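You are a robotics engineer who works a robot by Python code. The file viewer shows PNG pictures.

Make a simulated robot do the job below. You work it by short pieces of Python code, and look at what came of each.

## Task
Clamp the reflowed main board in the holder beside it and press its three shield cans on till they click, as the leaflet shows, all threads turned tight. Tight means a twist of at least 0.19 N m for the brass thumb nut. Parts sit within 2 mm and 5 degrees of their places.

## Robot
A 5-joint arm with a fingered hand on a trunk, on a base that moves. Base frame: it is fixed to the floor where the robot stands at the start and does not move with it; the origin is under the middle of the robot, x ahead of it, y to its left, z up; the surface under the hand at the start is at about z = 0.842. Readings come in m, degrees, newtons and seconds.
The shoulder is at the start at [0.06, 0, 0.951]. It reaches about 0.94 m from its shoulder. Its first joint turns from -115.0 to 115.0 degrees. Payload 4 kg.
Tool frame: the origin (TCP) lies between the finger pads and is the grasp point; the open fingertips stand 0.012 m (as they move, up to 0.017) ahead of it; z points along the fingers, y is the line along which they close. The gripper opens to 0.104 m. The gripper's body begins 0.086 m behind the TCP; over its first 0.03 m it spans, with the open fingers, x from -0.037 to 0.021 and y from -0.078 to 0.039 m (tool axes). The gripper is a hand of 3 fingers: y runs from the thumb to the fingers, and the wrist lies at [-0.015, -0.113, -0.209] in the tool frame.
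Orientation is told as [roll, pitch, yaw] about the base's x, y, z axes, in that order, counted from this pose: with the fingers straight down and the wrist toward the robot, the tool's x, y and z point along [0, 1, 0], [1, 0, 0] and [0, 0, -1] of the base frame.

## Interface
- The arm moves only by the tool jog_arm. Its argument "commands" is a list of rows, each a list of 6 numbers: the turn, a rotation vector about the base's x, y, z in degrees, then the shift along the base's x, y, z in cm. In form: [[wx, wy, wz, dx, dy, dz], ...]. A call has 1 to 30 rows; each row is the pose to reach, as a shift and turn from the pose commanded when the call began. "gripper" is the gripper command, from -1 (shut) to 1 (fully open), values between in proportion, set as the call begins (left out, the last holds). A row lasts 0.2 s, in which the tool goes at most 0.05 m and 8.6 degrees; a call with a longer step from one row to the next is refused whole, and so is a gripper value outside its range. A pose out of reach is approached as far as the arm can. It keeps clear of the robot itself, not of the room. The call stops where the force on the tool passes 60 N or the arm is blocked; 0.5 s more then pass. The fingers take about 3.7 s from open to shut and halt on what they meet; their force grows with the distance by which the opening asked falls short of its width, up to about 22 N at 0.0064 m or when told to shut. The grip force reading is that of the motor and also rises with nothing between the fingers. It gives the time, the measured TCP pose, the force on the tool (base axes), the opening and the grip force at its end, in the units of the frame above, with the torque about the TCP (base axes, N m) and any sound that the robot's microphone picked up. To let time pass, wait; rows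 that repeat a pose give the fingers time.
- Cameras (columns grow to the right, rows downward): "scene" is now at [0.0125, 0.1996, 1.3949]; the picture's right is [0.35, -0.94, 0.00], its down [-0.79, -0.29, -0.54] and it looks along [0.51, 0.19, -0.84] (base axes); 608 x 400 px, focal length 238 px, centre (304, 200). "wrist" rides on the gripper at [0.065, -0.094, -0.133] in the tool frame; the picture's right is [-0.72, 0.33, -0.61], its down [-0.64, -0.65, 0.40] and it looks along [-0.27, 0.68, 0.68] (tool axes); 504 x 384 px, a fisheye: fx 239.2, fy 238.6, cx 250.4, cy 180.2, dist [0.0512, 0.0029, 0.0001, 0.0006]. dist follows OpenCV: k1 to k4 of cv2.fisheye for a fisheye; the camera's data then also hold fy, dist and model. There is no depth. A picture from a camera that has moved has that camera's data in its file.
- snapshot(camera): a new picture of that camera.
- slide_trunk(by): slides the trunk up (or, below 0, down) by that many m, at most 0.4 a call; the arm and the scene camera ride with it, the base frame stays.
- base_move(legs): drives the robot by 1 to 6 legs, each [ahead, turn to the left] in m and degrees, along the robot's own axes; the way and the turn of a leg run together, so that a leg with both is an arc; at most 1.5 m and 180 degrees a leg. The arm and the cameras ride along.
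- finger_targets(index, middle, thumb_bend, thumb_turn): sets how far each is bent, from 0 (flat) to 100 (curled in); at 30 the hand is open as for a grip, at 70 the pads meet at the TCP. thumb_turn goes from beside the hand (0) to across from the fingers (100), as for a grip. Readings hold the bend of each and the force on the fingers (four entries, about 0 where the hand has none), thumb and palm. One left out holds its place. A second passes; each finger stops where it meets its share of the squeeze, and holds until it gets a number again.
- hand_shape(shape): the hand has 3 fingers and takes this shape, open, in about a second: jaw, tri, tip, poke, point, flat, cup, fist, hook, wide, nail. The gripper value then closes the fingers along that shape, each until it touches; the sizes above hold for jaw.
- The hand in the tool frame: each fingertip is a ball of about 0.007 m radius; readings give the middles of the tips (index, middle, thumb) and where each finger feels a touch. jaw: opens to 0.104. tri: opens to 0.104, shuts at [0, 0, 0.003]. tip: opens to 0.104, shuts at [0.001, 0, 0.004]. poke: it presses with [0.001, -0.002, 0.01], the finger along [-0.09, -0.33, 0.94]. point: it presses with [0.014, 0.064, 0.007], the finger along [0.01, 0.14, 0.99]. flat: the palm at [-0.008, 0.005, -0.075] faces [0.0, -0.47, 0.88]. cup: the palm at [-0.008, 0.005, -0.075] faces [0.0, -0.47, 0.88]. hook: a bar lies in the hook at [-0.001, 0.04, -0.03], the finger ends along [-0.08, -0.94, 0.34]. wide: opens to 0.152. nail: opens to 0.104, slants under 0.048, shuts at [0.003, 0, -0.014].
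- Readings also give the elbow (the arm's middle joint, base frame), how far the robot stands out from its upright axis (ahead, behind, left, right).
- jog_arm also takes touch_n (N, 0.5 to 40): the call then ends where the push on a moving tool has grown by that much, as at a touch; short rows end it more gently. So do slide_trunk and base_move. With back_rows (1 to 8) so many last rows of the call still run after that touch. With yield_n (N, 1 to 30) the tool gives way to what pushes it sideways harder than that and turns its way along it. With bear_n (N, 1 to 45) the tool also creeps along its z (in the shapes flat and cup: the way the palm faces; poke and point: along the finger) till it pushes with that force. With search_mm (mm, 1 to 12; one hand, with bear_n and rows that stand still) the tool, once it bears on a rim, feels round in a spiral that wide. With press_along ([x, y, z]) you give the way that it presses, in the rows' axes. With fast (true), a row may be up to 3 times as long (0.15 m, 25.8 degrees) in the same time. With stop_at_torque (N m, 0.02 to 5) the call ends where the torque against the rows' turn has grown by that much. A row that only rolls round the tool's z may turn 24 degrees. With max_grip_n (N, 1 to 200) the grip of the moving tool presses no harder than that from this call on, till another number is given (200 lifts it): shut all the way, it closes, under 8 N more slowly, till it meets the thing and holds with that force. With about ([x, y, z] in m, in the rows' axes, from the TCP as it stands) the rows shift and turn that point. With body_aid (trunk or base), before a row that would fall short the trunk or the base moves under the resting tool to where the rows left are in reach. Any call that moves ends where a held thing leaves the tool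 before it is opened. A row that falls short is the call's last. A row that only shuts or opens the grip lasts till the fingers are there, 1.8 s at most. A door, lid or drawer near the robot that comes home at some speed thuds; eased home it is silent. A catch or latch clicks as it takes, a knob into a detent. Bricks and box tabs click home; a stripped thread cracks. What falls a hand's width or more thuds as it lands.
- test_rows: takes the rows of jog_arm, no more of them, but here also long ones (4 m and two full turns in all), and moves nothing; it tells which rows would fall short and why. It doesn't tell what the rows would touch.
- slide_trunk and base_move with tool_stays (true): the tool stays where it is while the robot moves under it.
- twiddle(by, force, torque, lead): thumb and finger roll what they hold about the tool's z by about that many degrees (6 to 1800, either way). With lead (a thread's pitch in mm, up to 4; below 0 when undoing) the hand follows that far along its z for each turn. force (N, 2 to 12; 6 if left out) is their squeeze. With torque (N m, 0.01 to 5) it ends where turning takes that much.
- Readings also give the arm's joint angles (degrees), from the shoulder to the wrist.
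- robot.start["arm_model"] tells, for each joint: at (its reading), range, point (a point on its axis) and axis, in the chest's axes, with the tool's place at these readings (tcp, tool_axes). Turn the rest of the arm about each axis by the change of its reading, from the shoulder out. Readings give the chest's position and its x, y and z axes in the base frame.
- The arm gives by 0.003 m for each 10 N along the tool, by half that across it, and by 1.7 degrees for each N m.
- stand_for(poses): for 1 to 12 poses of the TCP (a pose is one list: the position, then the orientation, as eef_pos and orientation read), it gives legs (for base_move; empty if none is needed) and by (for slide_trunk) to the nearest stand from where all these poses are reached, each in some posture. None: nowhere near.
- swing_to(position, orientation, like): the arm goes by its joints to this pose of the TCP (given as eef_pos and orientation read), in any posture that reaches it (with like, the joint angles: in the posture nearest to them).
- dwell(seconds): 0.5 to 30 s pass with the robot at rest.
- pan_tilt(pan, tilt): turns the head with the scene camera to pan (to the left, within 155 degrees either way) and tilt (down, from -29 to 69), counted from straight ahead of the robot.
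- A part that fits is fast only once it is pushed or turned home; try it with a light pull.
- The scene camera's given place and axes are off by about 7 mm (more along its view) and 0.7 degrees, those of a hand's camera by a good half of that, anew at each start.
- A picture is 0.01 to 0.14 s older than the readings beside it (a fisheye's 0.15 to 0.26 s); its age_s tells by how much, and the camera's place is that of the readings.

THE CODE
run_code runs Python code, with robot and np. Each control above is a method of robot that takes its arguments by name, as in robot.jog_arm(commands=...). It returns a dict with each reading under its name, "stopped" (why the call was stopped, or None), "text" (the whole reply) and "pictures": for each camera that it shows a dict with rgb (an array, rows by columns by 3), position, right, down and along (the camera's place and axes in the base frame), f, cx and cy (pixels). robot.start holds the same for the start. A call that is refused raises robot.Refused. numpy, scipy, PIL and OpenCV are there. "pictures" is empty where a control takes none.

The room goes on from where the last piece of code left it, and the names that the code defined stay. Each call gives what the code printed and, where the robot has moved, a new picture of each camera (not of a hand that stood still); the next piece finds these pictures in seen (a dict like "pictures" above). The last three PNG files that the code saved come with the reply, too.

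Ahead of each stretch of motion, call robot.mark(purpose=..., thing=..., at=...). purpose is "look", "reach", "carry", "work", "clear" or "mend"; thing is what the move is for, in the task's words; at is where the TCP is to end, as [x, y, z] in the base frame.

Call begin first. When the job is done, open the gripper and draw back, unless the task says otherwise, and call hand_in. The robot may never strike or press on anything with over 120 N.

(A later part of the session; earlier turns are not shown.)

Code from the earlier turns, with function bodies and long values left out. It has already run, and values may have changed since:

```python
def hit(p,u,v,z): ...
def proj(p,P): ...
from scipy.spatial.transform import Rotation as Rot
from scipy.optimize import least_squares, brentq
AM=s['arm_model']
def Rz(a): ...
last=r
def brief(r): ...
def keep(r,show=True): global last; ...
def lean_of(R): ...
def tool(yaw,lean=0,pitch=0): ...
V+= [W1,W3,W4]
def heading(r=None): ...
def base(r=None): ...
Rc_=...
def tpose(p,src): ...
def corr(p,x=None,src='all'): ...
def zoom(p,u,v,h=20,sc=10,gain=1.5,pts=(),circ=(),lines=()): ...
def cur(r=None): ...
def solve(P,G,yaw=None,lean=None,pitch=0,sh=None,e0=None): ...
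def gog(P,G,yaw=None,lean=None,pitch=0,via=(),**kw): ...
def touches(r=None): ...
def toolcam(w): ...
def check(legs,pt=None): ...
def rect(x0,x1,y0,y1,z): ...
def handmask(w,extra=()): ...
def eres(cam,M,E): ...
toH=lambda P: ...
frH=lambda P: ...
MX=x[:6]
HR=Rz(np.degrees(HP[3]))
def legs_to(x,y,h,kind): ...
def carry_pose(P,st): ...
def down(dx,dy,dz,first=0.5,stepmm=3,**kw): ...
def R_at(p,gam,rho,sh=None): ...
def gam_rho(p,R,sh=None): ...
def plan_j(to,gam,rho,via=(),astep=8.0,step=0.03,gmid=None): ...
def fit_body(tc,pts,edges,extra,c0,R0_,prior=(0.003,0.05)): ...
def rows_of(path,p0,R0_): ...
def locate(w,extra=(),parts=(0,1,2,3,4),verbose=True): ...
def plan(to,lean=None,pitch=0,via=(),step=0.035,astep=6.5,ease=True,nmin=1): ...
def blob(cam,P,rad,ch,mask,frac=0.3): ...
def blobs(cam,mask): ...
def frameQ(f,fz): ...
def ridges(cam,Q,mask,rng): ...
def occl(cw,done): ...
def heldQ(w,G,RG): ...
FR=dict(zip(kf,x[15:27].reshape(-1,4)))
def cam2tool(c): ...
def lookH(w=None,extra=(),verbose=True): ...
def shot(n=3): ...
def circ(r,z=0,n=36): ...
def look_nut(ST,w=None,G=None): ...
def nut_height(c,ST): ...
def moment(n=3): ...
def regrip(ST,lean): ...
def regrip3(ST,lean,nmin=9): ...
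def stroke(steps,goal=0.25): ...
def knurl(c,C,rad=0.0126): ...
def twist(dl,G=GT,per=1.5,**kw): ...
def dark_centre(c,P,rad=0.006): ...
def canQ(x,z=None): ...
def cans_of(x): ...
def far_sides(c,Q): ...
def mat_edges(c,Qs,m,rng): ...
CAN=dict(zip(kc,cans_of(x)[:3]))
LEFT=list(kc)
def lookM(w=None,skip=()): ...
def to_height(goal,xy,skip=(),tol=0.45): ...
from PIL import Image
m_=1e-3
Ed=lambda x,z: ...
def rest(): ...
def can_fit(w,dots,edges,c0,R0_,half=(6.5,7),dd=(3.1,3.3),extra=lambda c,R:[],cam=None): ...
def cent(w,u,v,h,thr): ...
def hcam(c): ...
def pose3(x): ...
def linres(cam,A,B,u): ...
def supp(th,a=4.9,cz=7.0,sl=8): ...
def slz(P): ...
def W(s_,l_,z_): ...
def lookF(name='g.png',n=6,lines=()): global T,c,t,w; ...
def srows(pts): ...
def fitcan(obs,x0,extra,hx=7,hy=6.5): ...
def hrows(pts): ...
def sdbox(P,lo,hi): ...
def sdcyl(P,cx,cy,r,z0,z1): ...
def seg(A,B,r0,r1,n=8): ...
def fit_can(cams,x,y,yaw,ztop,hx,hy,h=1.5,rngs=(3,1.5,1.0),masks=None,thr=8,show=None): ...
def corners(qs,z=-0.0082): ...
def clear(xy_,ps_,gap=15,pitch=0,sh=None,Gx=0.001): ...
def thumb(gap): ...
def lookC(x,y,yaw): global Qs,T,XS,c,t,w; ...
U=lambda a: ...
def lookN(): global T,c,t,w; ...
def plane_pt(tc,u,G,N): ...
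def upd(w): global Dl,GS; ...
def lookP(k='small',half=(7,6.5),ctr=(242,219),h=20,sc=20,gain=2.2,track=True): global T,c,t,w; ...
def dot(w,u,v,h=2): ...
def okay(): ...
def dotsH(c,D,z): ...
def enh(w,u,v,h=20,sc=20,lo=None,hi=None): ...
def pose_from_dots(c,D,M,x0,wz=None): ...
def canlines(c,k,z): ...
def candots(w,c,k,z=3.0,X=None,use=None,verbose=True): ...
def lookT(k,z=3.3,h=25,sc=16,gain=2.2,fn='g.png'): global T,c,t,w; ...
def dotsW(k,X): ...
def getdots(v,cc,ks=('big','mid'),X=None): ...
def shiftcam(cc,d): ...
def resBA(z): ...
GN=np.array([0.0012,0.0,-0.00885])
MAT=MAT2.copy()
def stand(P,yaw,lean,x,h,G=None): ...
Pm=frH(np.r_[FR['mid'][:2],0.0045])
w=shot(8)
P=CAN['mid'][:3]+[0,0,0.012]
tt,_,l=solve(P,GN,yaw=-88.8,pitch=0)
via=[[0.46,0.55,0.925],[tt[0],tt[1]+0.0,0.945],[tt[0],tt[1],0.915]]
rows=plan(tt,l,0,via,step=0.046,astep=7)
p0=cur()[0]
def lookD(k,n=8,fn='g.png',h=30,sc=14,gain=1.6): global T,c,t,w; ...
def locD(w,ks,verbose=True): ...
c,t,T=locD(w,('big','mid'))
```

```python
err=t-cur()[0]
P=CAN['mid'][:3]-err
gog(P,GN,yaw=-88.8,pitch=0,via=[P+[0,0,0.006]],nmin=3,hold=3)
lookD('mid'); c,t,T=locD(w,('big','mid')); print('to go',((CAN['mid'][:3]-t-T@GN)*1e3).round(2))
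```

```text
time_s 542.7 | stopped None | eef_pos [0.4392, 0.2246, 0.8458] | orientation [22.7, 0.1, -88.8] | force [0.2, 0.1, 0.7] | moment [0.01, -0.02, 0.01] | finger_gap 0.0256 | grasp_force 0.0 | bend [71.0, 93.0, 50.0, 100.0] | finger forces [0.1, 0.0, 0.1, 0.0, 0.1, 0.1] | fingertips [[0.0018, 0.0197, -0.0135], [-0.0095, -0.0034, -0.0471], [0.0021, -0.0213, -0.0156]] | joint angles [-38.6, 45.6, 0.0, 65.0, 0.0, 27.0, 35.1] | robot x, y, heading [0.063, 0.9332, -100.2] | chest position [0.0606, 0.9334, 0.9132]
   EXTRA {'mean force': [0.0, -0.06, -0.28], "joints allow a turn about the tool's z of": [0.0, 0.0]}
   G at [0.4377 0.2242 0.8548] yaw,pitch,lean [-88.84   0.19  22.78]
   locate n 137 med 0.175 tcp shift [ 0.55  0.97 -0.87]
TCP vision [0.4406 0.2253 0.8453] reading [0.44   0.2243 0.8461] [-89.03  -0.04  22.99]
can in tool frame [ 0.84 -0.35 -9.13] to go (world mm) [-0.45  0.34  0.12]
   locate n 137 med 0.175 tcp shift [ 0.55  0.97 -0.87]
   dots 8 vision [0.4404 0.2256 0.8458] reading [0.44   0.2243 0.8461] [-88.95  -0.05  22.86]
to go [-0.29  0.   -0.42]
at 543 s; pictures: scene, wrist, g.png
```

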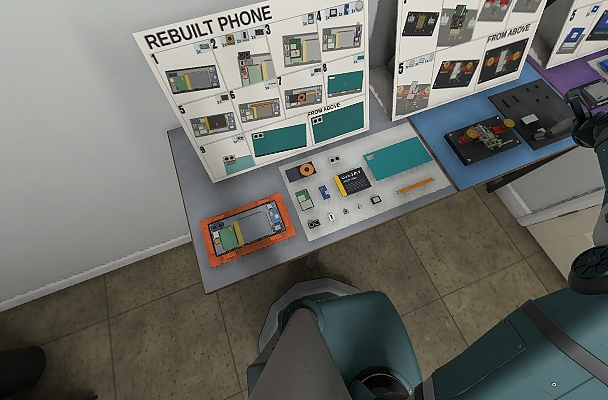

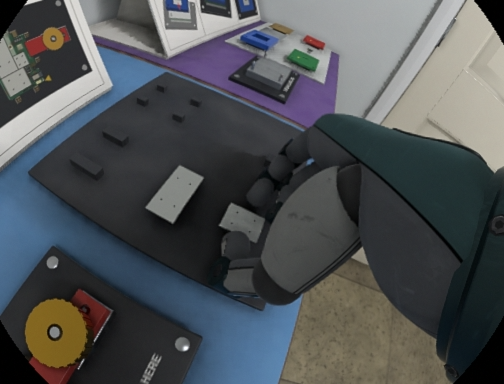

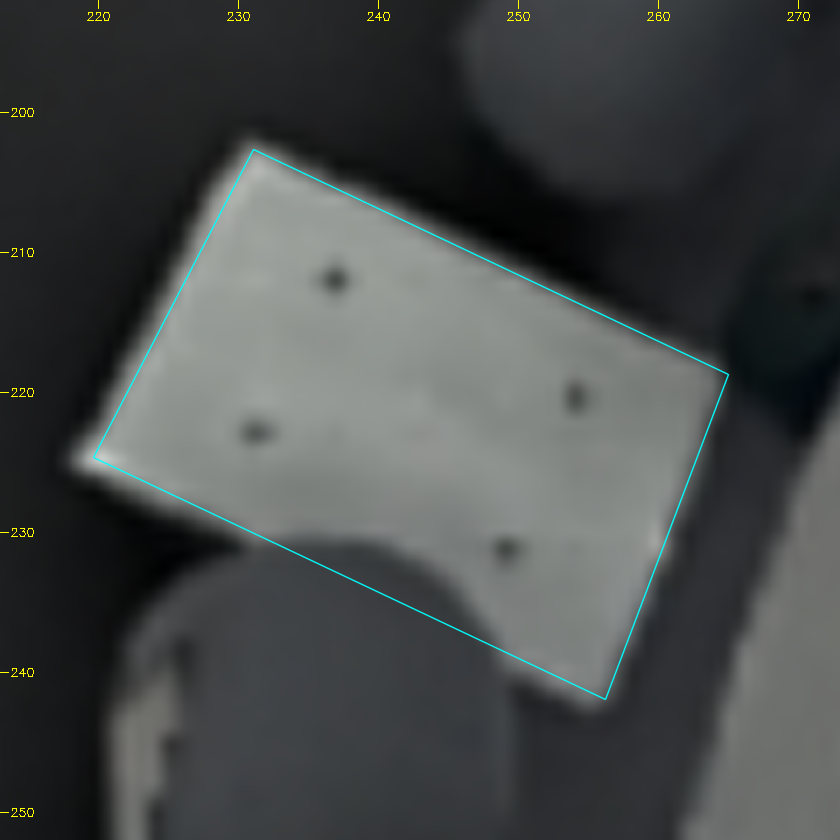

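```python
wA,cA,tA,TA=w,c,t,T
DA=np.array([dot(w,*q) for q in proj(c,dotsW('mid',CAN['mid']))]); print(DA)
keep(robot.jog_arm(commands=[[0]*6]*4,gripper=-0.742,max_grip_n=3))
lookD('mid'); touches()
```

```text
[[231.3482 222.8323]
 [236.8849 211.9846]
 [249.2472 231.308 ]
 [254.1598 220.422 ]]
time_s 544.5 | stopped None | eef_pos [0.4391, 0.2247, 0.846] | orientation [22.7, 0.1, -88.8] | force [1.1, -0.3, 0.0] | moment [0.01, 0.01, 0.02] | finger_gap 0.0148 | grasp_force 3.1 | bend [73.0, 97.0, 50.0, 100.0] | finger forces [3.3, 0.1, 0.1, 0.1, 3.1, 0.0] | fingertips [[0.0034, 0.0141, -0.0141], [-0.0094, -0.0038, -0.0525], [0.0032, -0.0157, -0.0153]] | joint angles [-38.6, 45.6, 0.0, 65.0, 0.0, 27.1, 35.1] | robot x, y, heading [0.063, 0.9332, -100.2] | chest position [0.0606, 0.9334, 0.9132]
   EXTRA {'mean force': [0.01, 0.05, 0.28], 'touch': [[-0.0014, 0.009, -0.0073], None, [-0.0001, -0.0108, -0.0085]], "joints allow a turn about the tool's z of": [0.0, 0.0]}
   locate n 23 med 0.219 tcp shift [ 0.04 -0.29 -0.15]
TCP vision [0.44   0.2242 0.846 ] reading [0.4399 0.2245 0.8461] [-115.1     7.88   31.77]
can in tool frame [ 1.98 -1.42 -8.06] to go (world mm) [ 1.59  0.85 -0.07]
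   touch world [0.4313 0.2179 0.8503] rel. to tip (world axes, mm) [ 2.1779  5.8162 -7.5311]
   touch world [0.4399 0.2352 0.8547] rel. to tip (world axes, mm) [-0.9184 -3.792  -8.119 ]
at 545 s; pictures: scene, wrist, g.png
```

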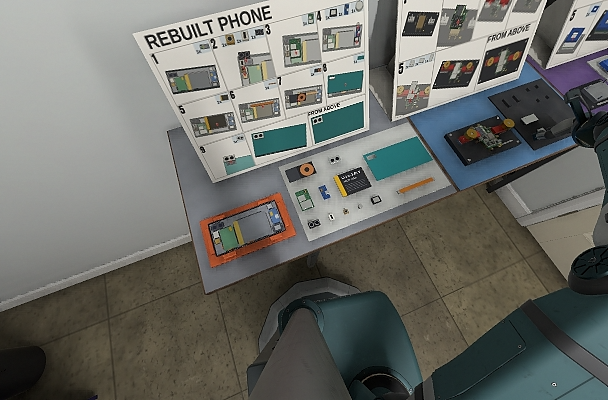

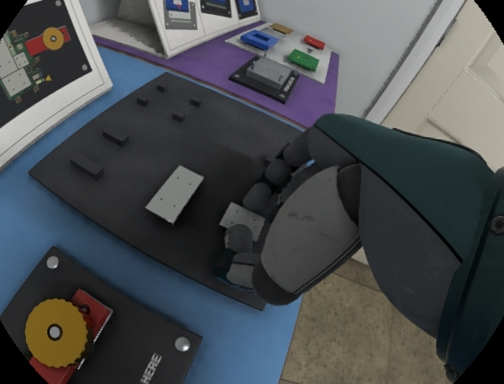

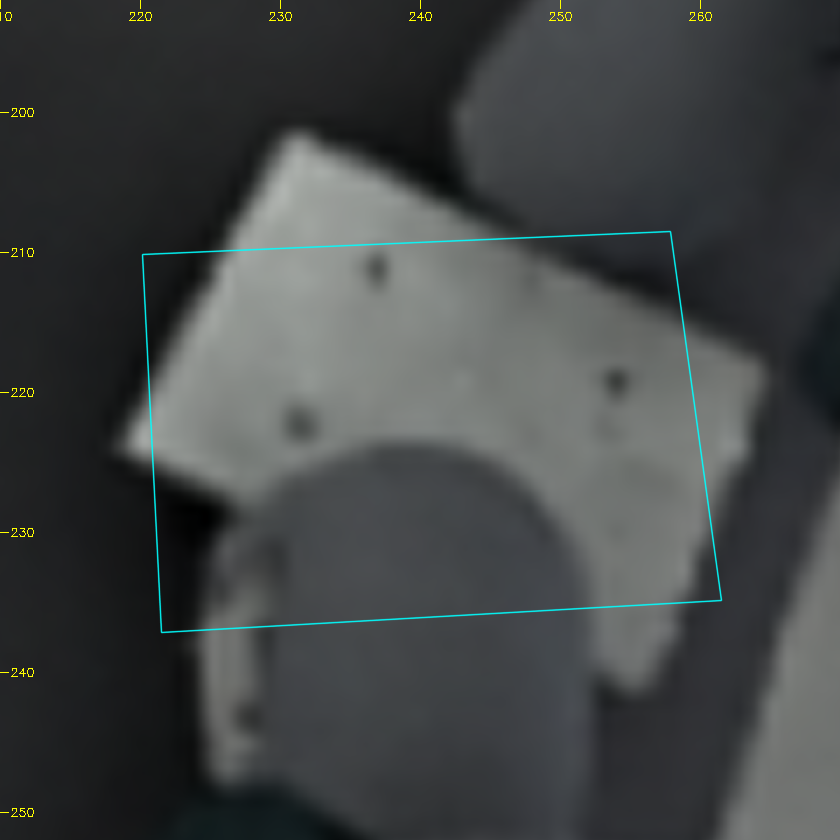

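```python
T_A=TA
for cand in (np.array(AM['tool_axes']),np.array(AM['tool_axes']).T):
    TA=Rot.from_matrix(cand).as_matrix()
    print(np.degrees(Rot.from_matrix(tpose(wA,'all')[1]@wA['_all'][1].T).magnitude()))
w.pop('_all',None)
LEFT.remove('mid')
c,t,T=locD(w,('big',)); touches()
Mm=np.array([[6.38,4.855,0],[6.38,-4.855,0],[-6.38,-4.855,0]])
Dm=[dot(w,*q) for q in [(231.5,222.3),(236.8,211.2),(254,219.3)]]; print(Dm)
# can pose in the tool frame: before the pinch, then the shift seen
GM=T_A.T@(CAN['mid'][:3]-tA); RM=T_A.T@Rz(np.degrees(CAN['mid'][3])); print(GM)
def inhand(w,D,M,G0,R0,sz=0.3,stilt=1.5):
    tc=toolcam(w)
    def f(X):
        Q=G0+R0@X[:3]*m_+(M*m_)@(R0@Rot.from_rotvec(np.radians(X[3:])).as_matrix()).T
        return np.r_[(proj(tc,Q)-np.array(D)).ravel(),X[2]/sz*0.15,X[3:5]/stilt*0.15]
    so=least_squares(f,np.zeros(6)); X=so.x; print('   in hand: shift/turn',X.round(2),'res',so.fun.round(2))
    return G0+R0@X[:3]*m_,R0@Rot.from_rotvec(np.radians(X[3:])).as_matrix()
inhand(wA,DA[[0,1,3]],Mm,GM,RM)
print(inhand(w,Dm,Mm,GM,RM))
```

```text
0.18959804333984975
0.0
   locate n 114 med 0.188 tcp shift [ 1.08  0.14 -1.4 ]
   dots 4 vision [0.4403 0.226  0.8463] reading [0.4399 0.2245 0.8461] [-88.95   0.05  22.73]
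   touch world [0.436  0.2154 0.8523] rel. to tip (world axes, mm) [-1.8988  5.095  -8.1072]
   touch world [0.4363 0.2352 0.854 ] rel. to tip (world axes, mm) [-0.314  -4.8773 -7.5666]
[array([231.4551, 222.4212]), array([236.8317, 211.3214]), array([254.0219, 219.3495])]
[ 0.0008 -0.     -0.0086]
   in hand: shift/turn [-0.01  0.06  0.03  0.52  0.31 -1.1 ] res [-0.01  0.04  0.08 -0.02 -0.07 -0.02  0.01  0.05  0.03]
   in hand: shift/turn [ 0.16 -0.51 -0.01 -0.13  0.25  0.35] res [ 0.02 -0.   -0.04 -0.02  0.02  0.02 -0.01 -0.01  0.03]
(array([ 0.0009,  0.0005, -0.0085]), array([[ 0.9197, -0.0084,  0.3925],
       [-0.0086, -1.    , -0.0014],
       [ 0.3925, -0.0021, -0.9198]]))
at 545 s; pictures: none, as the robot has not moved
```

```python
GM,RM=inhand(w,Dm,Mm,GM,RM)
sq=stand(Pm,1.32,22.8,0.01,-73,GM); Rq=tool(1.32,22.8,0); tq=Pm-Rq@GM; print(sq,tq)
robot.mark(purpose='carry',thing='middle shield can',at=[float(x) for x in tq])
keep(robot.jog_arm(commands=[[0,0,0,0,0,v] for v in (0.3,1.0,1.8,2.6,3.4,4.2)]))
rest(); w=shot(6); Dm=[dot(w,*q) for q in Dm]; print(Dm); inhand(w,Dm,Mm,GM,RM)
Image.fromarray(zoom(w,242,222,30,14,1.8)).save('g.png')
```

```text
in hand: shift/turn [ 0.16 -0.51 -0.01 -0.13  0.25  0.35] res [ 0.02 -0.   -0.04 -0.02  0.02  0.02 -0.01 -0.01  0.03]
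(0.01, np.float64(0.17506889838788037), -73) [0.4557 0.3876 0.8609]
time_s 546.1 | stopped None | eef_pos [0.4386, 0.2237, 0.8873] | orientation [22.7, 0.2, -88.9] | force [-0.5, -0.4, -0.6] | moment [-0.02, -0.02, 0.0] | finger_gap 0.0148 | grasp_force 3.3 | bend [73.0, 97.0, 50.0, 100.0] | finger forces [3.1, 0.0, 0.1, 0.1, 3.0, 0.0] | fingertips [[0.0034, 0.0141, -0.0141], [-0.0094, -0.0038, -0.0525], [0.0032, -0.0157, -0.0153]] | joint angles [-38.5, 43.6, 0.0, 61.5, 0.0, 32.4, 35.0] | robot x, y, heading [0.063, 0.9332, -100.2] | chest position [0.0606, 0.9335, 0.9132]
   EXTRA {'touch': [[-0.0024, 0.0091, -0.0078], None, [0.0003, -0.0095, -0.0075]], "joints allow a turn about the tool's z of": [0.0, 0.0]}
[array([231.6198, 222.2994]), array([236.8256, 211.3334]), array([254.04  , 219.3677])]
   in hand: shift/turn [-0.03 -0.08 -0.03  0.7  -0.19  0.13] res [-0.03  0.04  0.01 -0.04  0.02 -0.   -0.01  0.07 -0.02]
at 547 s; pictures: scene, wrist, g.png
```

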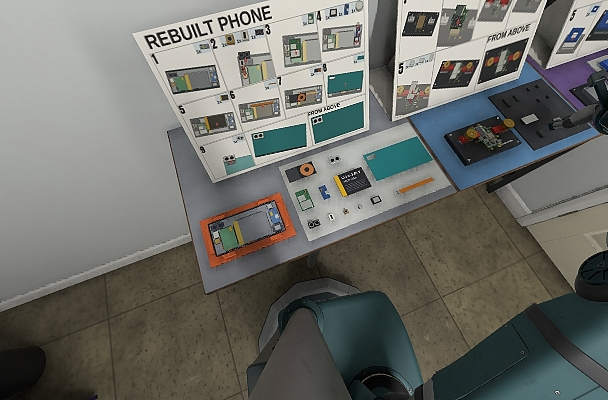

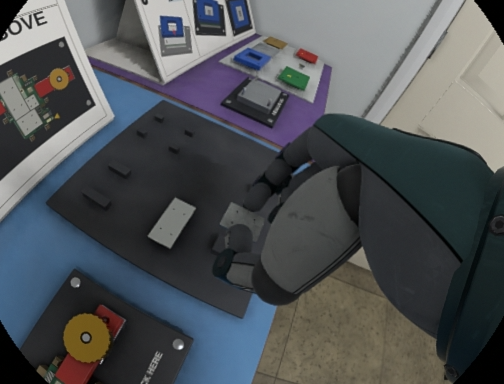

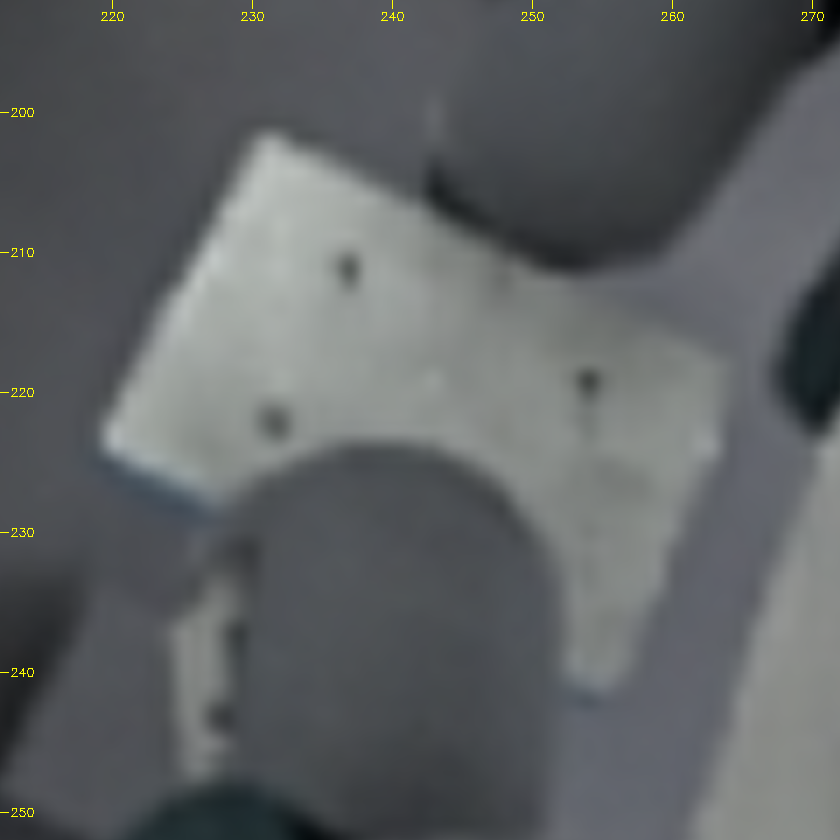

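```python
tc_=carry_pose([tq[0],tq[1],0.915],sq); print(tc_)
for kind in('line_arc','arc_line'):
    L=legs_to(*sq,kind); print(L); H=check(L,tc_)
L=legs_to(*sq,'line_arc'); print(check(L,tc_).round(3)[::2])
p0=cur()[0]
rows=plan(tc_,22.8,0,[[p0[0],p0[1]+0.01,0.935],[0.45,0.45,0.925]],step=0.046,astep=7); print(len(rows))
print(np.array([p0+np.array(r[3:])/100 for r in rows]).round(3)[::2])
print(robot.test_rows(commands=[[float(x) for x in r] for r in rows])['text'])
```

```text
[0.5541 0.9195 0.915 ]
[[0.4100271133947965, 0.0], [0.3586457093625068, 27.107549497036032]]
end [  0.01     0.1751 -73.    ] hand end [0.4557 0.3876 0.915 ] hand x 0.456 0.548 y 0.388 0.886 chest clear 0.069 leg clear 0.054 wall 0.259
[[1.1633459062598064, 27.107549497036032], [-0.41002711230758804, 0.0]]
end [  0.01     0.1751 -73.    ] hand end [0.4557 0.3876 0.915 ] hand x 0.456 0.576 y -0.005 0.843 chest clear 0.02 leg clear 0.06 wall -0.133
end [  0.01     0.1751 -73.    ] hand end [0.4557 0.3876 0.915 ] hand x 0.456 0.548 y 0.388 0.886 chest clear 0.069 leg clear 0.054 wall 0.259
[[0.548 0.886 0.915]
 [0.536 0.819 0.915]
 [0.524 0.751 0.915]
 [0.512 0.684 0.915]
 [0.5   0.617 0.915]
 [0.488 0.549 0.915]
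 [0.478 0.506 0.915]
 [0.47  0.485 0.915]
 [0.464 0.464 0.915]
 [0.459 0.442 0.915]
 [0.457 0.421 0.915]
 [0.456 0.399 0.915]]
26
[[0.439 0.225 0.89 ]
 [0.439 0.23  0.897]
 [0.44  0.241 0.905]
 [0.441 0.262 0.911]
 [0.445 0.295 0.917]
 [0.45  0.34  0.921]
 [0.457 0.399 0.923]
 [0.468 0.471 0.923]
 [0.481 0.553 0.923]
 [0.497 0.642 0.921]
 [0.515 0.732 0.919]
 [0.532 0.817 0.917]
 [0.548 0.89  0.916]]
every row is in reach
fingertips at the last pose, as now bent (base frame): [[0.567, 0.911, 0.929], [0.539, 0.895, 0.96], [0.539, 0.923, 0.93]]
at 547 s; pictures: scene, wrist
```

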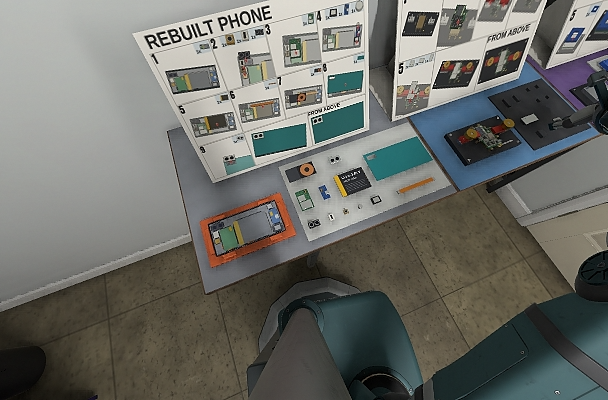

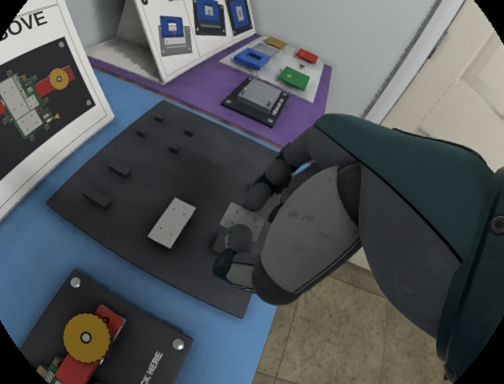

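```python
sc_=robot.snapshot(camera='scene')['pictures']['scene']
lf=[hit(sc_,213,183,0.843),hit(sc_,368,129,0.843)]; print(lf)
assert min(q[0] for q in lf)>0.585
keep(robot.jog_arm(commands=[[float(x) for x in r] for r in rows]))
if okay() and last['finger forces'][0]>1:
    L=legs_to(*sq,'line_arc'); check(L); keep(robot.base_move(legs=L)); print(okay(),base(),heading())
    print(solve(Pm,GM,yaw=1.32,pitch=0))
```

```text
[array([0.5929, 1.0568, 0.843 ]), array([0.6062, 0.6536, 0.843 ])]
time_s 552.3 | stopped None | eef_pos [0.5535, 0.9181, 0.9153] | orientation [22.8, 0.1, -25.8] | force [-0.3, 0.1, 0.3] | moment [-0.02, 0.0, 0.0] | finger_gap 0.0148 | grasp_force 3.4 | bend [73.0, 97.0, 50.0, 100.0] | finger forces [3.0, 0.0, 0.0, 0.0, 2.9, 0.0] | fingertips [[0.0034, 0.0141, -0.0141], [-0.0094, -0.0038, -0.0525], [0.0032, -0.0157, -0.0153]] | joint angles [-101.4, 0.1, 0.0, 120.6, 0.0, 16.9, 35.0] | robot x, y, heading [0.063, 0.9332, -100.2] | chest position [0.0604, 0.9334, 0.9132]
   EXTRA {'touch': [[0.0003, 0.0087, -0.008], None, [0.0004, -0.0098, -0.008]], "joints allow a turn about the tool's z of": [0.0, 0.0]}
end [  0.01     0.1751 -73.    ] hand end [0.4567 0.3866 0.9157] hand x 0.457 0.548 y 0.387 0.885 chest clear 0.069 leg clear 0.054 wall 0.259
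time_s 556.8 | stopped None | eef_pos [0.4577, 0.3833, 0.9166] | orientation [22.8, 0.1, 1.0] | force [0.3, -0.7, 0.4] | moment [-0.02, -0.01, -0.02] | finger_gap 0.0148 | grasp_force 2.7 | bend [73.0, 97.0, 50.0, 100.0] | finger forces [3.0, 0.1, 0.0, 0.0, 2.9, 0.1] | fingertips [[0.0034, 0.0141, -0.0141], [-0.0094, -0.0038, -0.0525], [0.0032, -0.0157, -0.0153]] | joint angles [-101.5, 0.0, 0.0, 120.6, 0.0, 16.9, 35.1] | robot x, y, heading [0.0134, 0.1675, -73.0] | chest position [0.0098, 0.1695, 0.912]
   EXTRA {'touch': [[-0.002, 0.0098, -0.0079], None, [-0.0003, -0.0096, -0.0083]]}
True [0.0098 0.1695] -73.07081876300704
(array([0.4557, 0.3877, 0.8609]), 1.32, 23.225910158275816)
at 557 s; pictures: scene, wrist
```

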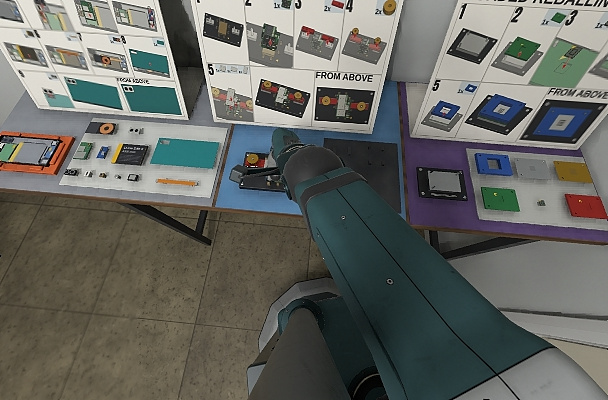

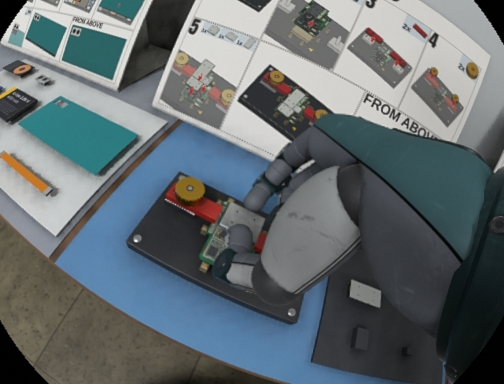

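```python
def canmask(w,G,R,hx,hy):
    return proj(toolcam(w),G+rect(-hx,hx,-hy,hy,0)@R.T)
def lookC(k,n=8,gain=2.0,h=32,sc=13,ctr=(242,222)):
    "can k in the hand (GM,RM,Dm,Mm) against its frame"
    global w,c,t,T,Dm,Gc,Rc_
    w=shot(n); Dm=[dot(w,*q) for q in Dm]; Gc,Rc_=inhand(w,Dm,Mm,GM,RM)
    c,t,T=lookH(w,extra=[canmask(w,Gc,Rc_,CAN[k][4]+0.001,CAN[k][5]+0.001)])
    g=toH(t+T@Gc)*1e3; Rh=HR.T@T@Rc_@Rz(-90); eu=Rot.from_matrix(Rh).as_euler('xyz',degrees=True)
    e=FR[k][:2]*1e3-g[:2]; print('can',g.round(2),'roll,pitch,yaw',eu.round(2),'to go',e.round(2),'tool',np.round(lean_of(T),2),'dots',np.round(Dm,1).tolist())
    for q in last.get('touch') or []:
        if q: print('  touch H',toH(t+T@q)*1e3)
    Image.fromarray(zoom(w,*ctr,h,sc,gain,lines=[canlines(c,k,g[2])])).save('g.png'); return e
e=lookC('mid')
```

```text
in hand: shift/turn [ 0.08 -0.23 -0.04  1.79 -0.01 -0.79] res [-0.06  0.1   0.07 -0.1  -0.01 -0.01 -0.02  0.18 -0.  ]
   locate n 96 ['sNL'] med 0.048 tcp shift [ 0.62  0.88 -0.03]
can [-17.61   0.03  59.49] roll,pitch,yaw [-0.2   1.74 -0.31] to go [-1.98  4.38] tool [ 1.09  0.04 22.91] dots [[231.5, 221.8], [236.8, 211.2], [254.0, 219.4]]
  touch H [-8.5377 -2.5015 57.8308]
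  touch H [-27.9367  -1.0873  58.8743]
at 557 s; pictures: g.png
```

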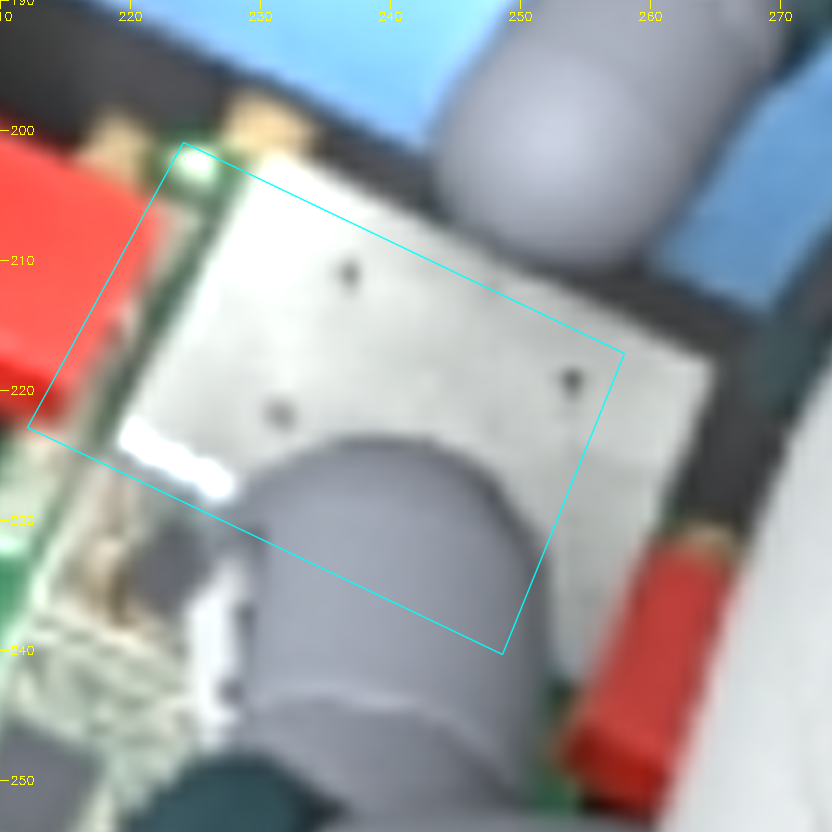

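```python
err=t-cur()[0]
Pt=frH(np.r_[FR['mid'][:2],0.0085])-err
gog(Pt,GM,yaw=1.4,pitch=0,via=[Pt+[0,0,0.025]],nmin=6,hold=3)
print(okay()); e=lookC('mid')
```

```text
time_s 558.6 | stopped None | eef_pos [0.4553, 0.3882, 0.8649] | orientation [23.2, -0.1, 1.5] | force [-0.7, -0.2, 0.2] | moment [-0.01, 0.0, 0.01] | finger_gap 0.0148 | grasp_force 2.7 | bend [73.0, 97.0, 50.0, 100.0] | finger forces [3.0, 0.0, 0.1, 0.1, 2.8, 0.0] | fingertips [[0.0034, 0.0141, -0.0141], [-0.0094, -0.0038, -0.0525], [0.0032, -0.0157, -0.0153]] | joint angles [-102.1, 4.5, 0.0, 125.0, 0.0, 7.6, 35.3] | robot x, y, heading [0.0134, 0.1676, -73.0] | chest position [0.0098, 0.1692, 0.912]
   EXTRA {'mean force': [-0.11, -0.47, 0.09], 'touch': [[-0.0016, 0.0092, -0.0078], None, [0.0004, -0.01, -0.0083]], "joints allow a turn about the tool's z of": [0.0, 0.0]}
   G at [0.4556 0.3848 0.8729] yaw,pitch,lean [ 1.52 -0.14 23.18]
True
   in hand: shift/turn [ 0.08 -0.22 -0.04  1.49 -0.04 -0.86] res [-0.05  0.09  0.05 -0.08 -0.   -0.01 -0.02  0.15 -0.  ]
   locate n 106 ['sNL', 'sNR'] med 0.049 tcp shift [ 0.64  1.22 -0.81]
can [-19.37   5.3    7.43] roll,pitch,yaw [ 0.22  1.23 -0.01] to go [-0.21 -0.89] tool [ 1.46 -0.17 23.3 ] dots [[231.5, 221.8], [236.8, 211.1], [254.0, 219.4]]
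  touch H [-10.8773   3.239    5.849 ]
  touch H [-30.0907   4.7589   7.0421]
at 559 s; pictures: scene, wrist, g.png
```

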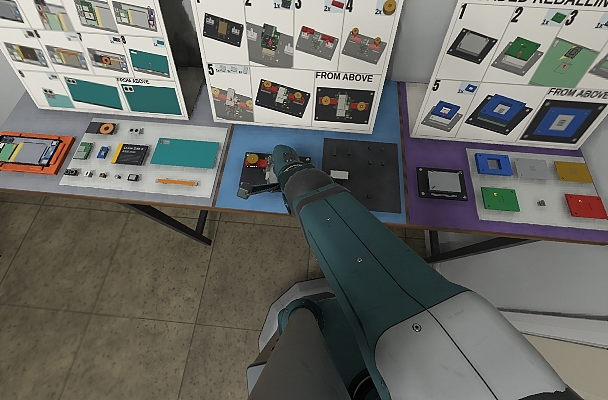

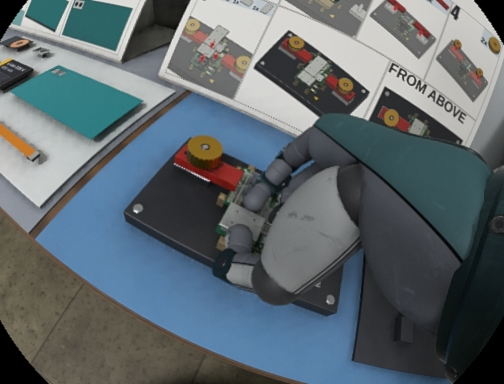

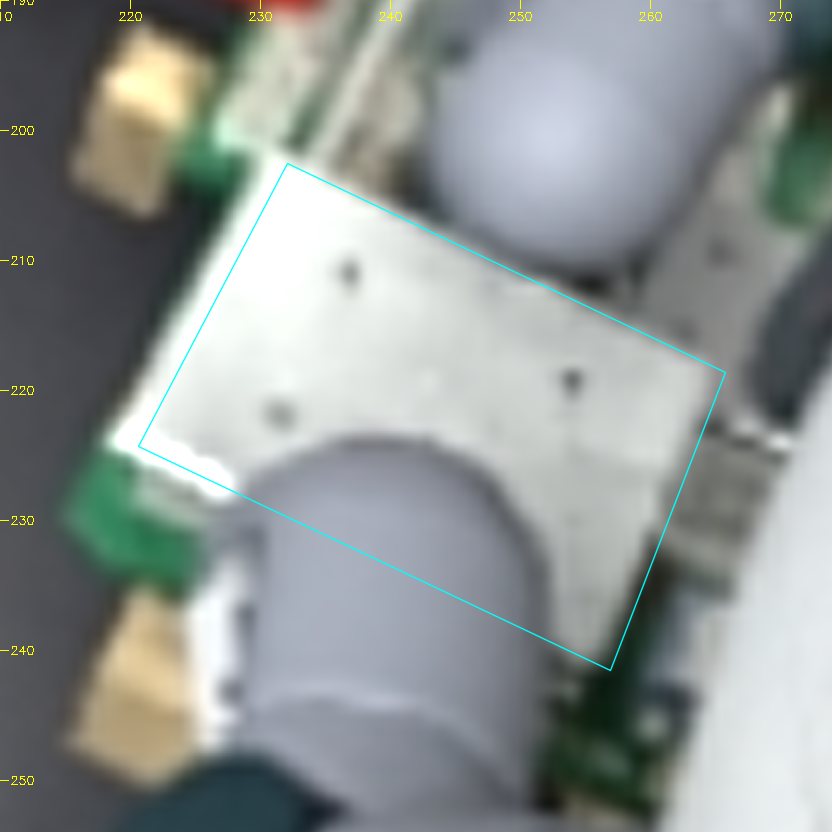

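```python
down(-0.2,-0.9,3.4,first=0.8,stepmm=0.7,touch_n=1.2)
rest(); brief(last); e=lookC('mid')
```

```text
time_s 560.1 | stopped None | eef_pos [0.4554, 0.387, 0.8617] | orientation [23.1, -0.3, 1.4] | force [0.3, 0.2, -0.4] | moment [-0.02, -0.04, -0.02] | finger_gap 0.0148 | grasp_force 2.8 | bend [73.0, 97.0, 50.0, 100.0] | finger forces [2.9, 0.1, 0.0, 0.1, 2.9, 0.0] | fingertips [[0.0034, 0.0141, -0.0141], [-0.0094, -0.0038, -0.0525], [0.0032, -0.0157, -0.0153]] | joint angles [-102.0, 4.7, 0.0, 125.3, 0.0, 7.1, 35.3] | robot x, y, heading [0.0134, 0.1675, -73.0] | chest position [0.0098, 0.1692, 0.912]
   EXTRA {'touch': [[-0.0019, 0.0088, -0.0086], None, [0.0009, -0.0098, -0.0074]], "joints allow a turn about the tool's z of": [0.0, 0.0]}
time_s 560.6 | stopped None | eef_pos [0.4556, 0.3871, 0.8615] | orientation [23.1, -0.3, 1.4] | force [0.1, 0.4, -0.6] | moment [0.01, 0.02, 0.02] | finger_gap 0.0148 | grasp_force 2.4 | bend [73.0, 97.0, 50.0, 100.0] | finger forces [3.0, 0.0, 0.0, 0.0, 2.9, 0.0] | fingertips [[0.0034, 0.0141, -0.0141], [-0.0094, -0.0038, -0.0525], [0.0032, -0.0157, -0.0153]] | joint angles [-102.0, 4.7, 0.0, 125.3, 0.0, 7.1, 35.3] | robot x, y, heading [0.0134, 0.1675, -73.0] | chest position [0.0098, 0.1692, 0.912]
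   EXTRA {'mean force': [-0.1, -0.07, -0.02], 'touch': [[-0.0026, 0.0092, -0.0086], None, [0.0, -0.0099, -0.0077]]}
   in hand: shift/turn [ 0.07 -0.21 -0.03  1.56  0.03 -0.8 ] res [-0.05  0.09  0.07 -0.08 -0.02 -0.01 -0.01  0.16  0.  ]
   locate n 109 ['sNL', 'sNR'] med 0.054 tcp shift [ 0.89  0.93 -0.3 ]
can [-19.36   4.15   4.57] roll,pitch,yaw [ 0.12  1.27 -0.01] to go [-0.23  0.25] tool [ 1.4  -0.21 23.26] dots [[231.5, 221.8], [236.8, 211.2], [254.0, 219.4]]
  touch H [-10.8517   0.8564   3.3285]
  touch H [-29.9662   3.5018   3.4593]
at 561 s; pictures: scene, wrist, g.png
```

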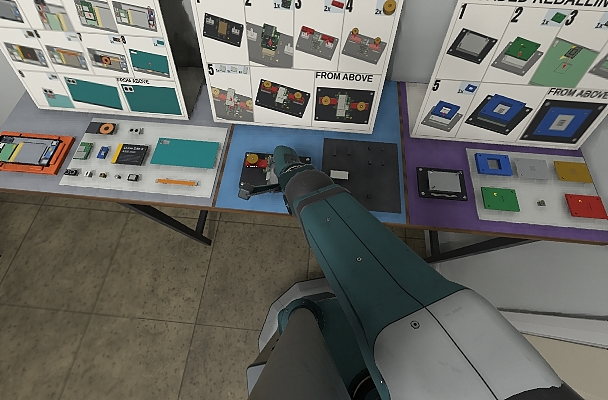

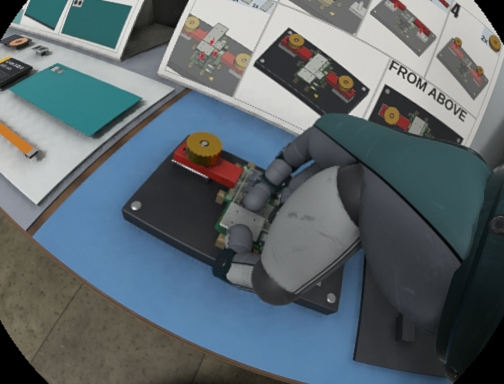

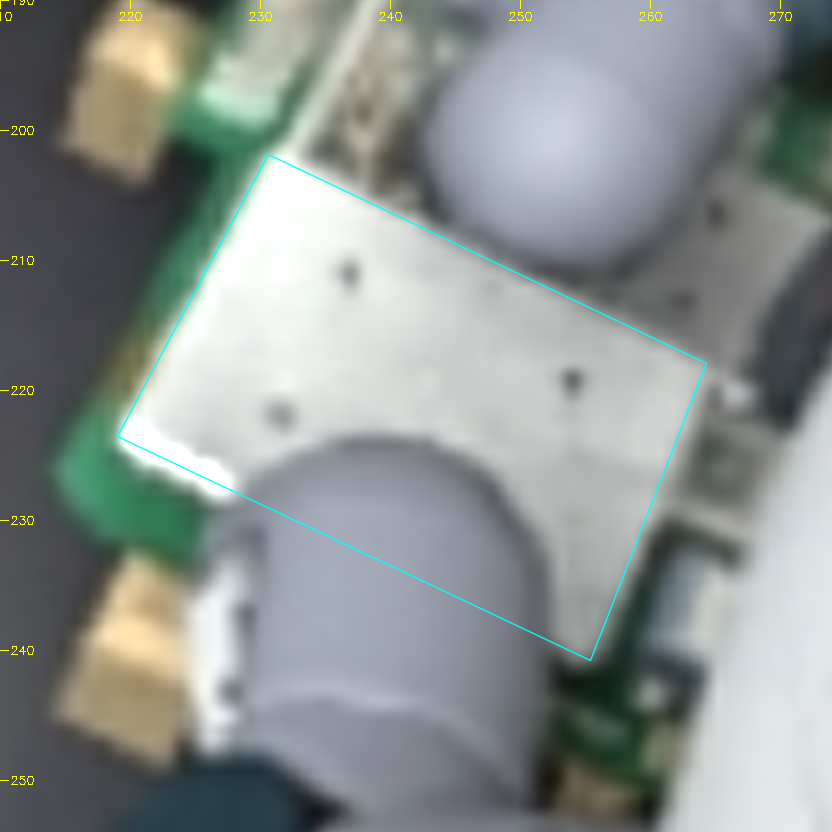

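```python
keep(robot.jog_arm(commands=[[0,0,0,-0.02,0.025,-0.06]]+[[0,0,0,-0.02,0.025,-0.12]]*4))
e=lookC('mid')
```

```text
time_s 561.6 | stopped None | eef_pos [0.4556, 0.3868, 0.861] | orientation [23.1, -0.1, 1.5] | force [1.7, 0.2, 0.7] | moment [0.02, 0.01, 0.02] | finger_gap 0.0141 | grasp_force 3.3 | bend [73.0, 97.0, 50.0, 100.0] | finger forces [3.0, 0.0, 0.0, 0.0, 1.7, 0.0] | fingertips [[0.0034, 0.0136, -0.0137], [-0.0094, -0.0038, -0.0525], [0.0018, -0.0153, -0.0154]] | joint angles [-102.0, 4.8, 0.0, 125.4, 0.0, 6.9, 35.3] | robot x, y, heading [0.0134, 0.1675, -73.0] | chest position [0.0099, 0.1692, 0.912]
   EXTRA {'mean force': [1.07, -0.3, 0.06], 'touch': [[-0.0012, 0.0088, -0.0082], None, [0.0014, -0.0098, -0.009]], "joints allow a turn about the tool's z of": [0.0, 0.0]}
   in hand: shift/turn [ 0.62 -0.9  -0.16  3.05 -5.35 -2.14] res [-0.29  0.03  0.03  0.09  0.28 -0.13 -0.08  0.3  -0.54]
   locate n 107 ['sNL', 'sNR'] med 0.049 tcp shift [ 0.32  1.49 -1.02]
can [-18.94   4.69   3.13] roll,pitch,yaw [ 5.51  2.81 -1.17] to go [-0.64 -0.28] tool [ 1.42 -0.26 23.31] dots [[231.6, 220.0], [236.9, 209.6], [253.0, 219.2]]
  touch H [-11.5207   2.277    2.2038]
  touch H [-30.1395   4.2456   3.8841]
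at 562 s; pictures: scene, wrist, g.png
```

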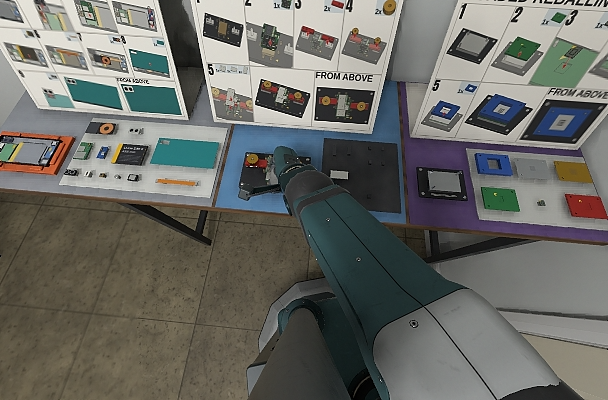

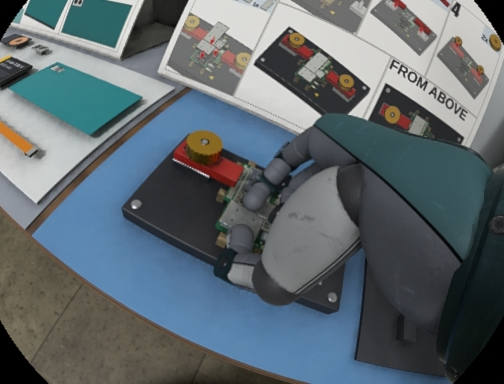

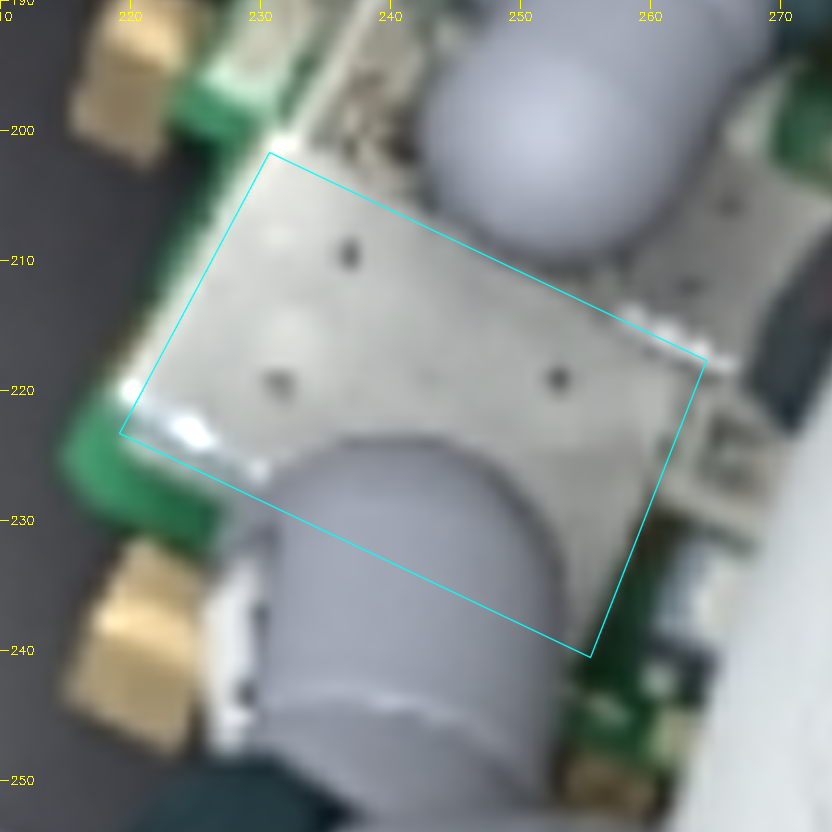

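```python
robot.mark(purpose='clear',thing='middle shield can',at=[0.4556,0.3868,0.889])
keep(robot.jog_arm(commands=[[0]*6]*4,gripper=-0.62))
w=shot(8); c,t,T=lookH(w,extra=[canmask(w,GM,RM,0.0138,0.0107)])
for zz in(2.4,3.3): candots(w,c,'mid',zz,use=(0,1,2))
for q in last.get('touch') or []:
    if q: print('  touch H',toH(t+T@q)*1e3)
Image.fromarray(zoom(w,242,222,32,13,2.0,lines=[canlines(c,'mid',3.3)])).save('g.png')
```

```text
time_s 563.0 | stopped None | eef_pos [0.4552, 0.3868, 0.8609] | orientation [23.1, -0.2, 1.5] | force [-0.1, 0.3, 0.5] | moment [-0.03, -0.01, -0.01] | finger_gap 0.0185 | grasp_force 0.0 | bend [72.0, 93.0, 50.0, 100.0] | finger forces [0.0, 0.0, 0.1, 0.0, 0.0, 0.0] | fingertips [[0.0029, 0.0165, -0.0129], [-0.0083, -0.0037, -0.0476], [0.0023, -0.0171, -0.0153]] | joint angles [-102.0, 4.8, 0.0, 125.5, 0.0, 6.8, 35.3] | robot x, y, heading [0.0134, 0.1676, -73.0] | chest position [0.0098, 0.1692, 0.912]
   EXTRA {'mean force': [0.45, -0.5, 0.18], "joints allow a turn about the tool's z of": [0.0, 0.0]}
   locate n 107 ['sNL', 'sNR'] med 0.053 tcp shift [ 0.4   1.58 -0.78]
mid z 2.4 pose [-19.     4.33  -4.05] off [ 0.59 -0.08] res [-0.07 -0.35  0.15  0.12 -0.07  0.2 ]
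mid z 3.3 pose [-19.6    4.33  -4.03] off [-0.02 -0.08] res [-0.11 -0.41  0.26  0.14 -0.14  0.24]
at 563 s; pictures: scene, wrist, g.png
```

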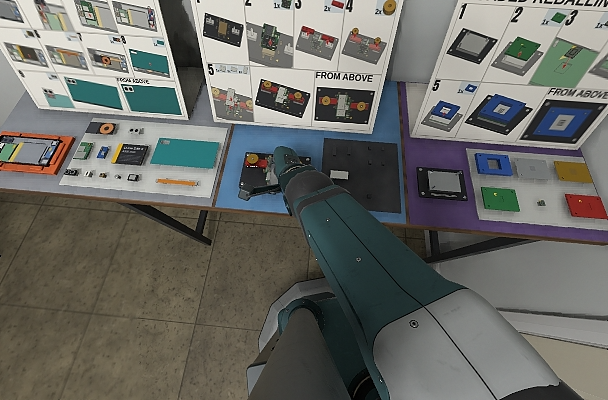

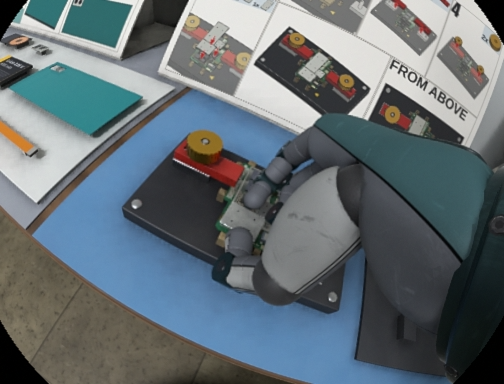

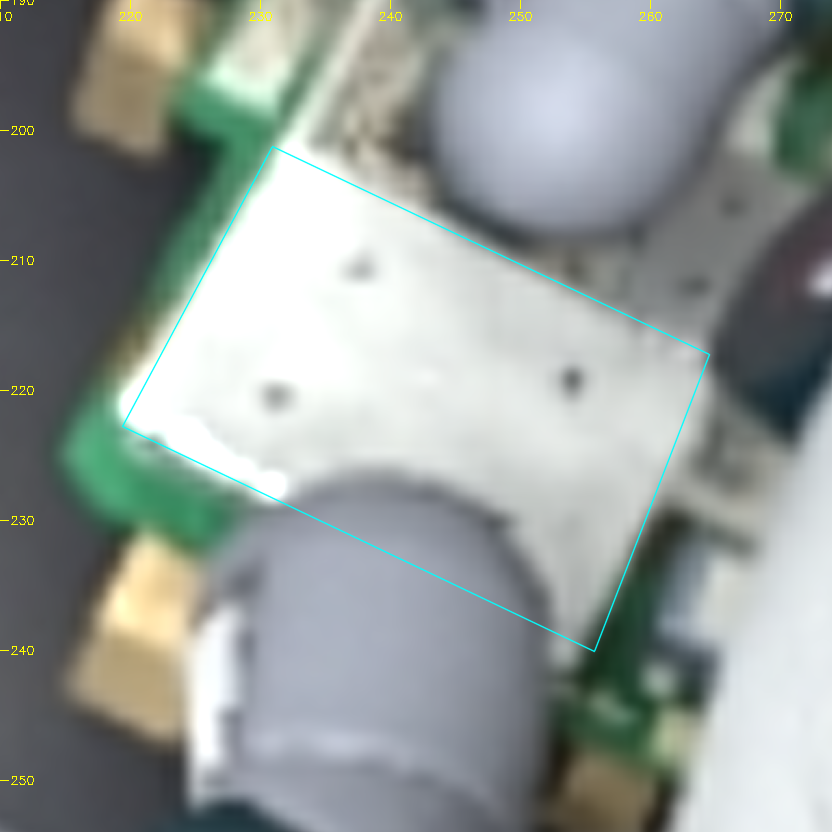

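```python
w=shot(20); c,t,T=lookH(w,extra=[canmask(w,GM,RM,0.0138,0.0107)])
Image.fromarray(zoom(w,242,222,28,16,1.35)).save('a.png')
X,D_,M_=candots(w,c,'mid',3.3,use=(0,1,2)); print(D_)
for zz in (2.8,3.3,3.8): print(pose_from_dots(c,D_,M_,np.array([-19.6,4.4,zz,0,0,0.]),3))
```

```text
locate n 107 ['sNL', 'sNR'] med 0.052 tcp shift [ 0.39  1.58 -0.78]
mid z 3.3 pose [-19.62   4.33  -4.05] off [-0.03 -0.08] res [-0.12 -0.41  0.27  0.14 -0.14  0.23]
[[237.7292 210.684 ]
 [253.9776 219.3334]
 [231.3592 220.4587]]
(array([-19.1617,   4.3286,   2.7962,  -1.9136,   3.6736,  -4.2519]), array([-0.2141, -0.0877,  0.2313,  0.0999, -0.011 , -0.0247, -0.0115]))
(array([-19.4933,   4.3276,   3.2956,  -1.7013,   4.0022,  -4.0877]), array([-0.2463, -0.1027,  0.2633,  0.1156, -0.0099, -0.0272, -0.0132]))
(array([-19.8251,   4.3265,   3.795 ,  -1.4836,   4.3255,  -3.92  ]), array([-0.2788, -0.1184,  0.2948,  0.1316, -0.0081, -0.0294, -0.0149]))
(c, x0, x1, y0, y1, z, res, name=None, gain=1.5, grid=0.01)
at 563 s; pictures: a.png
```

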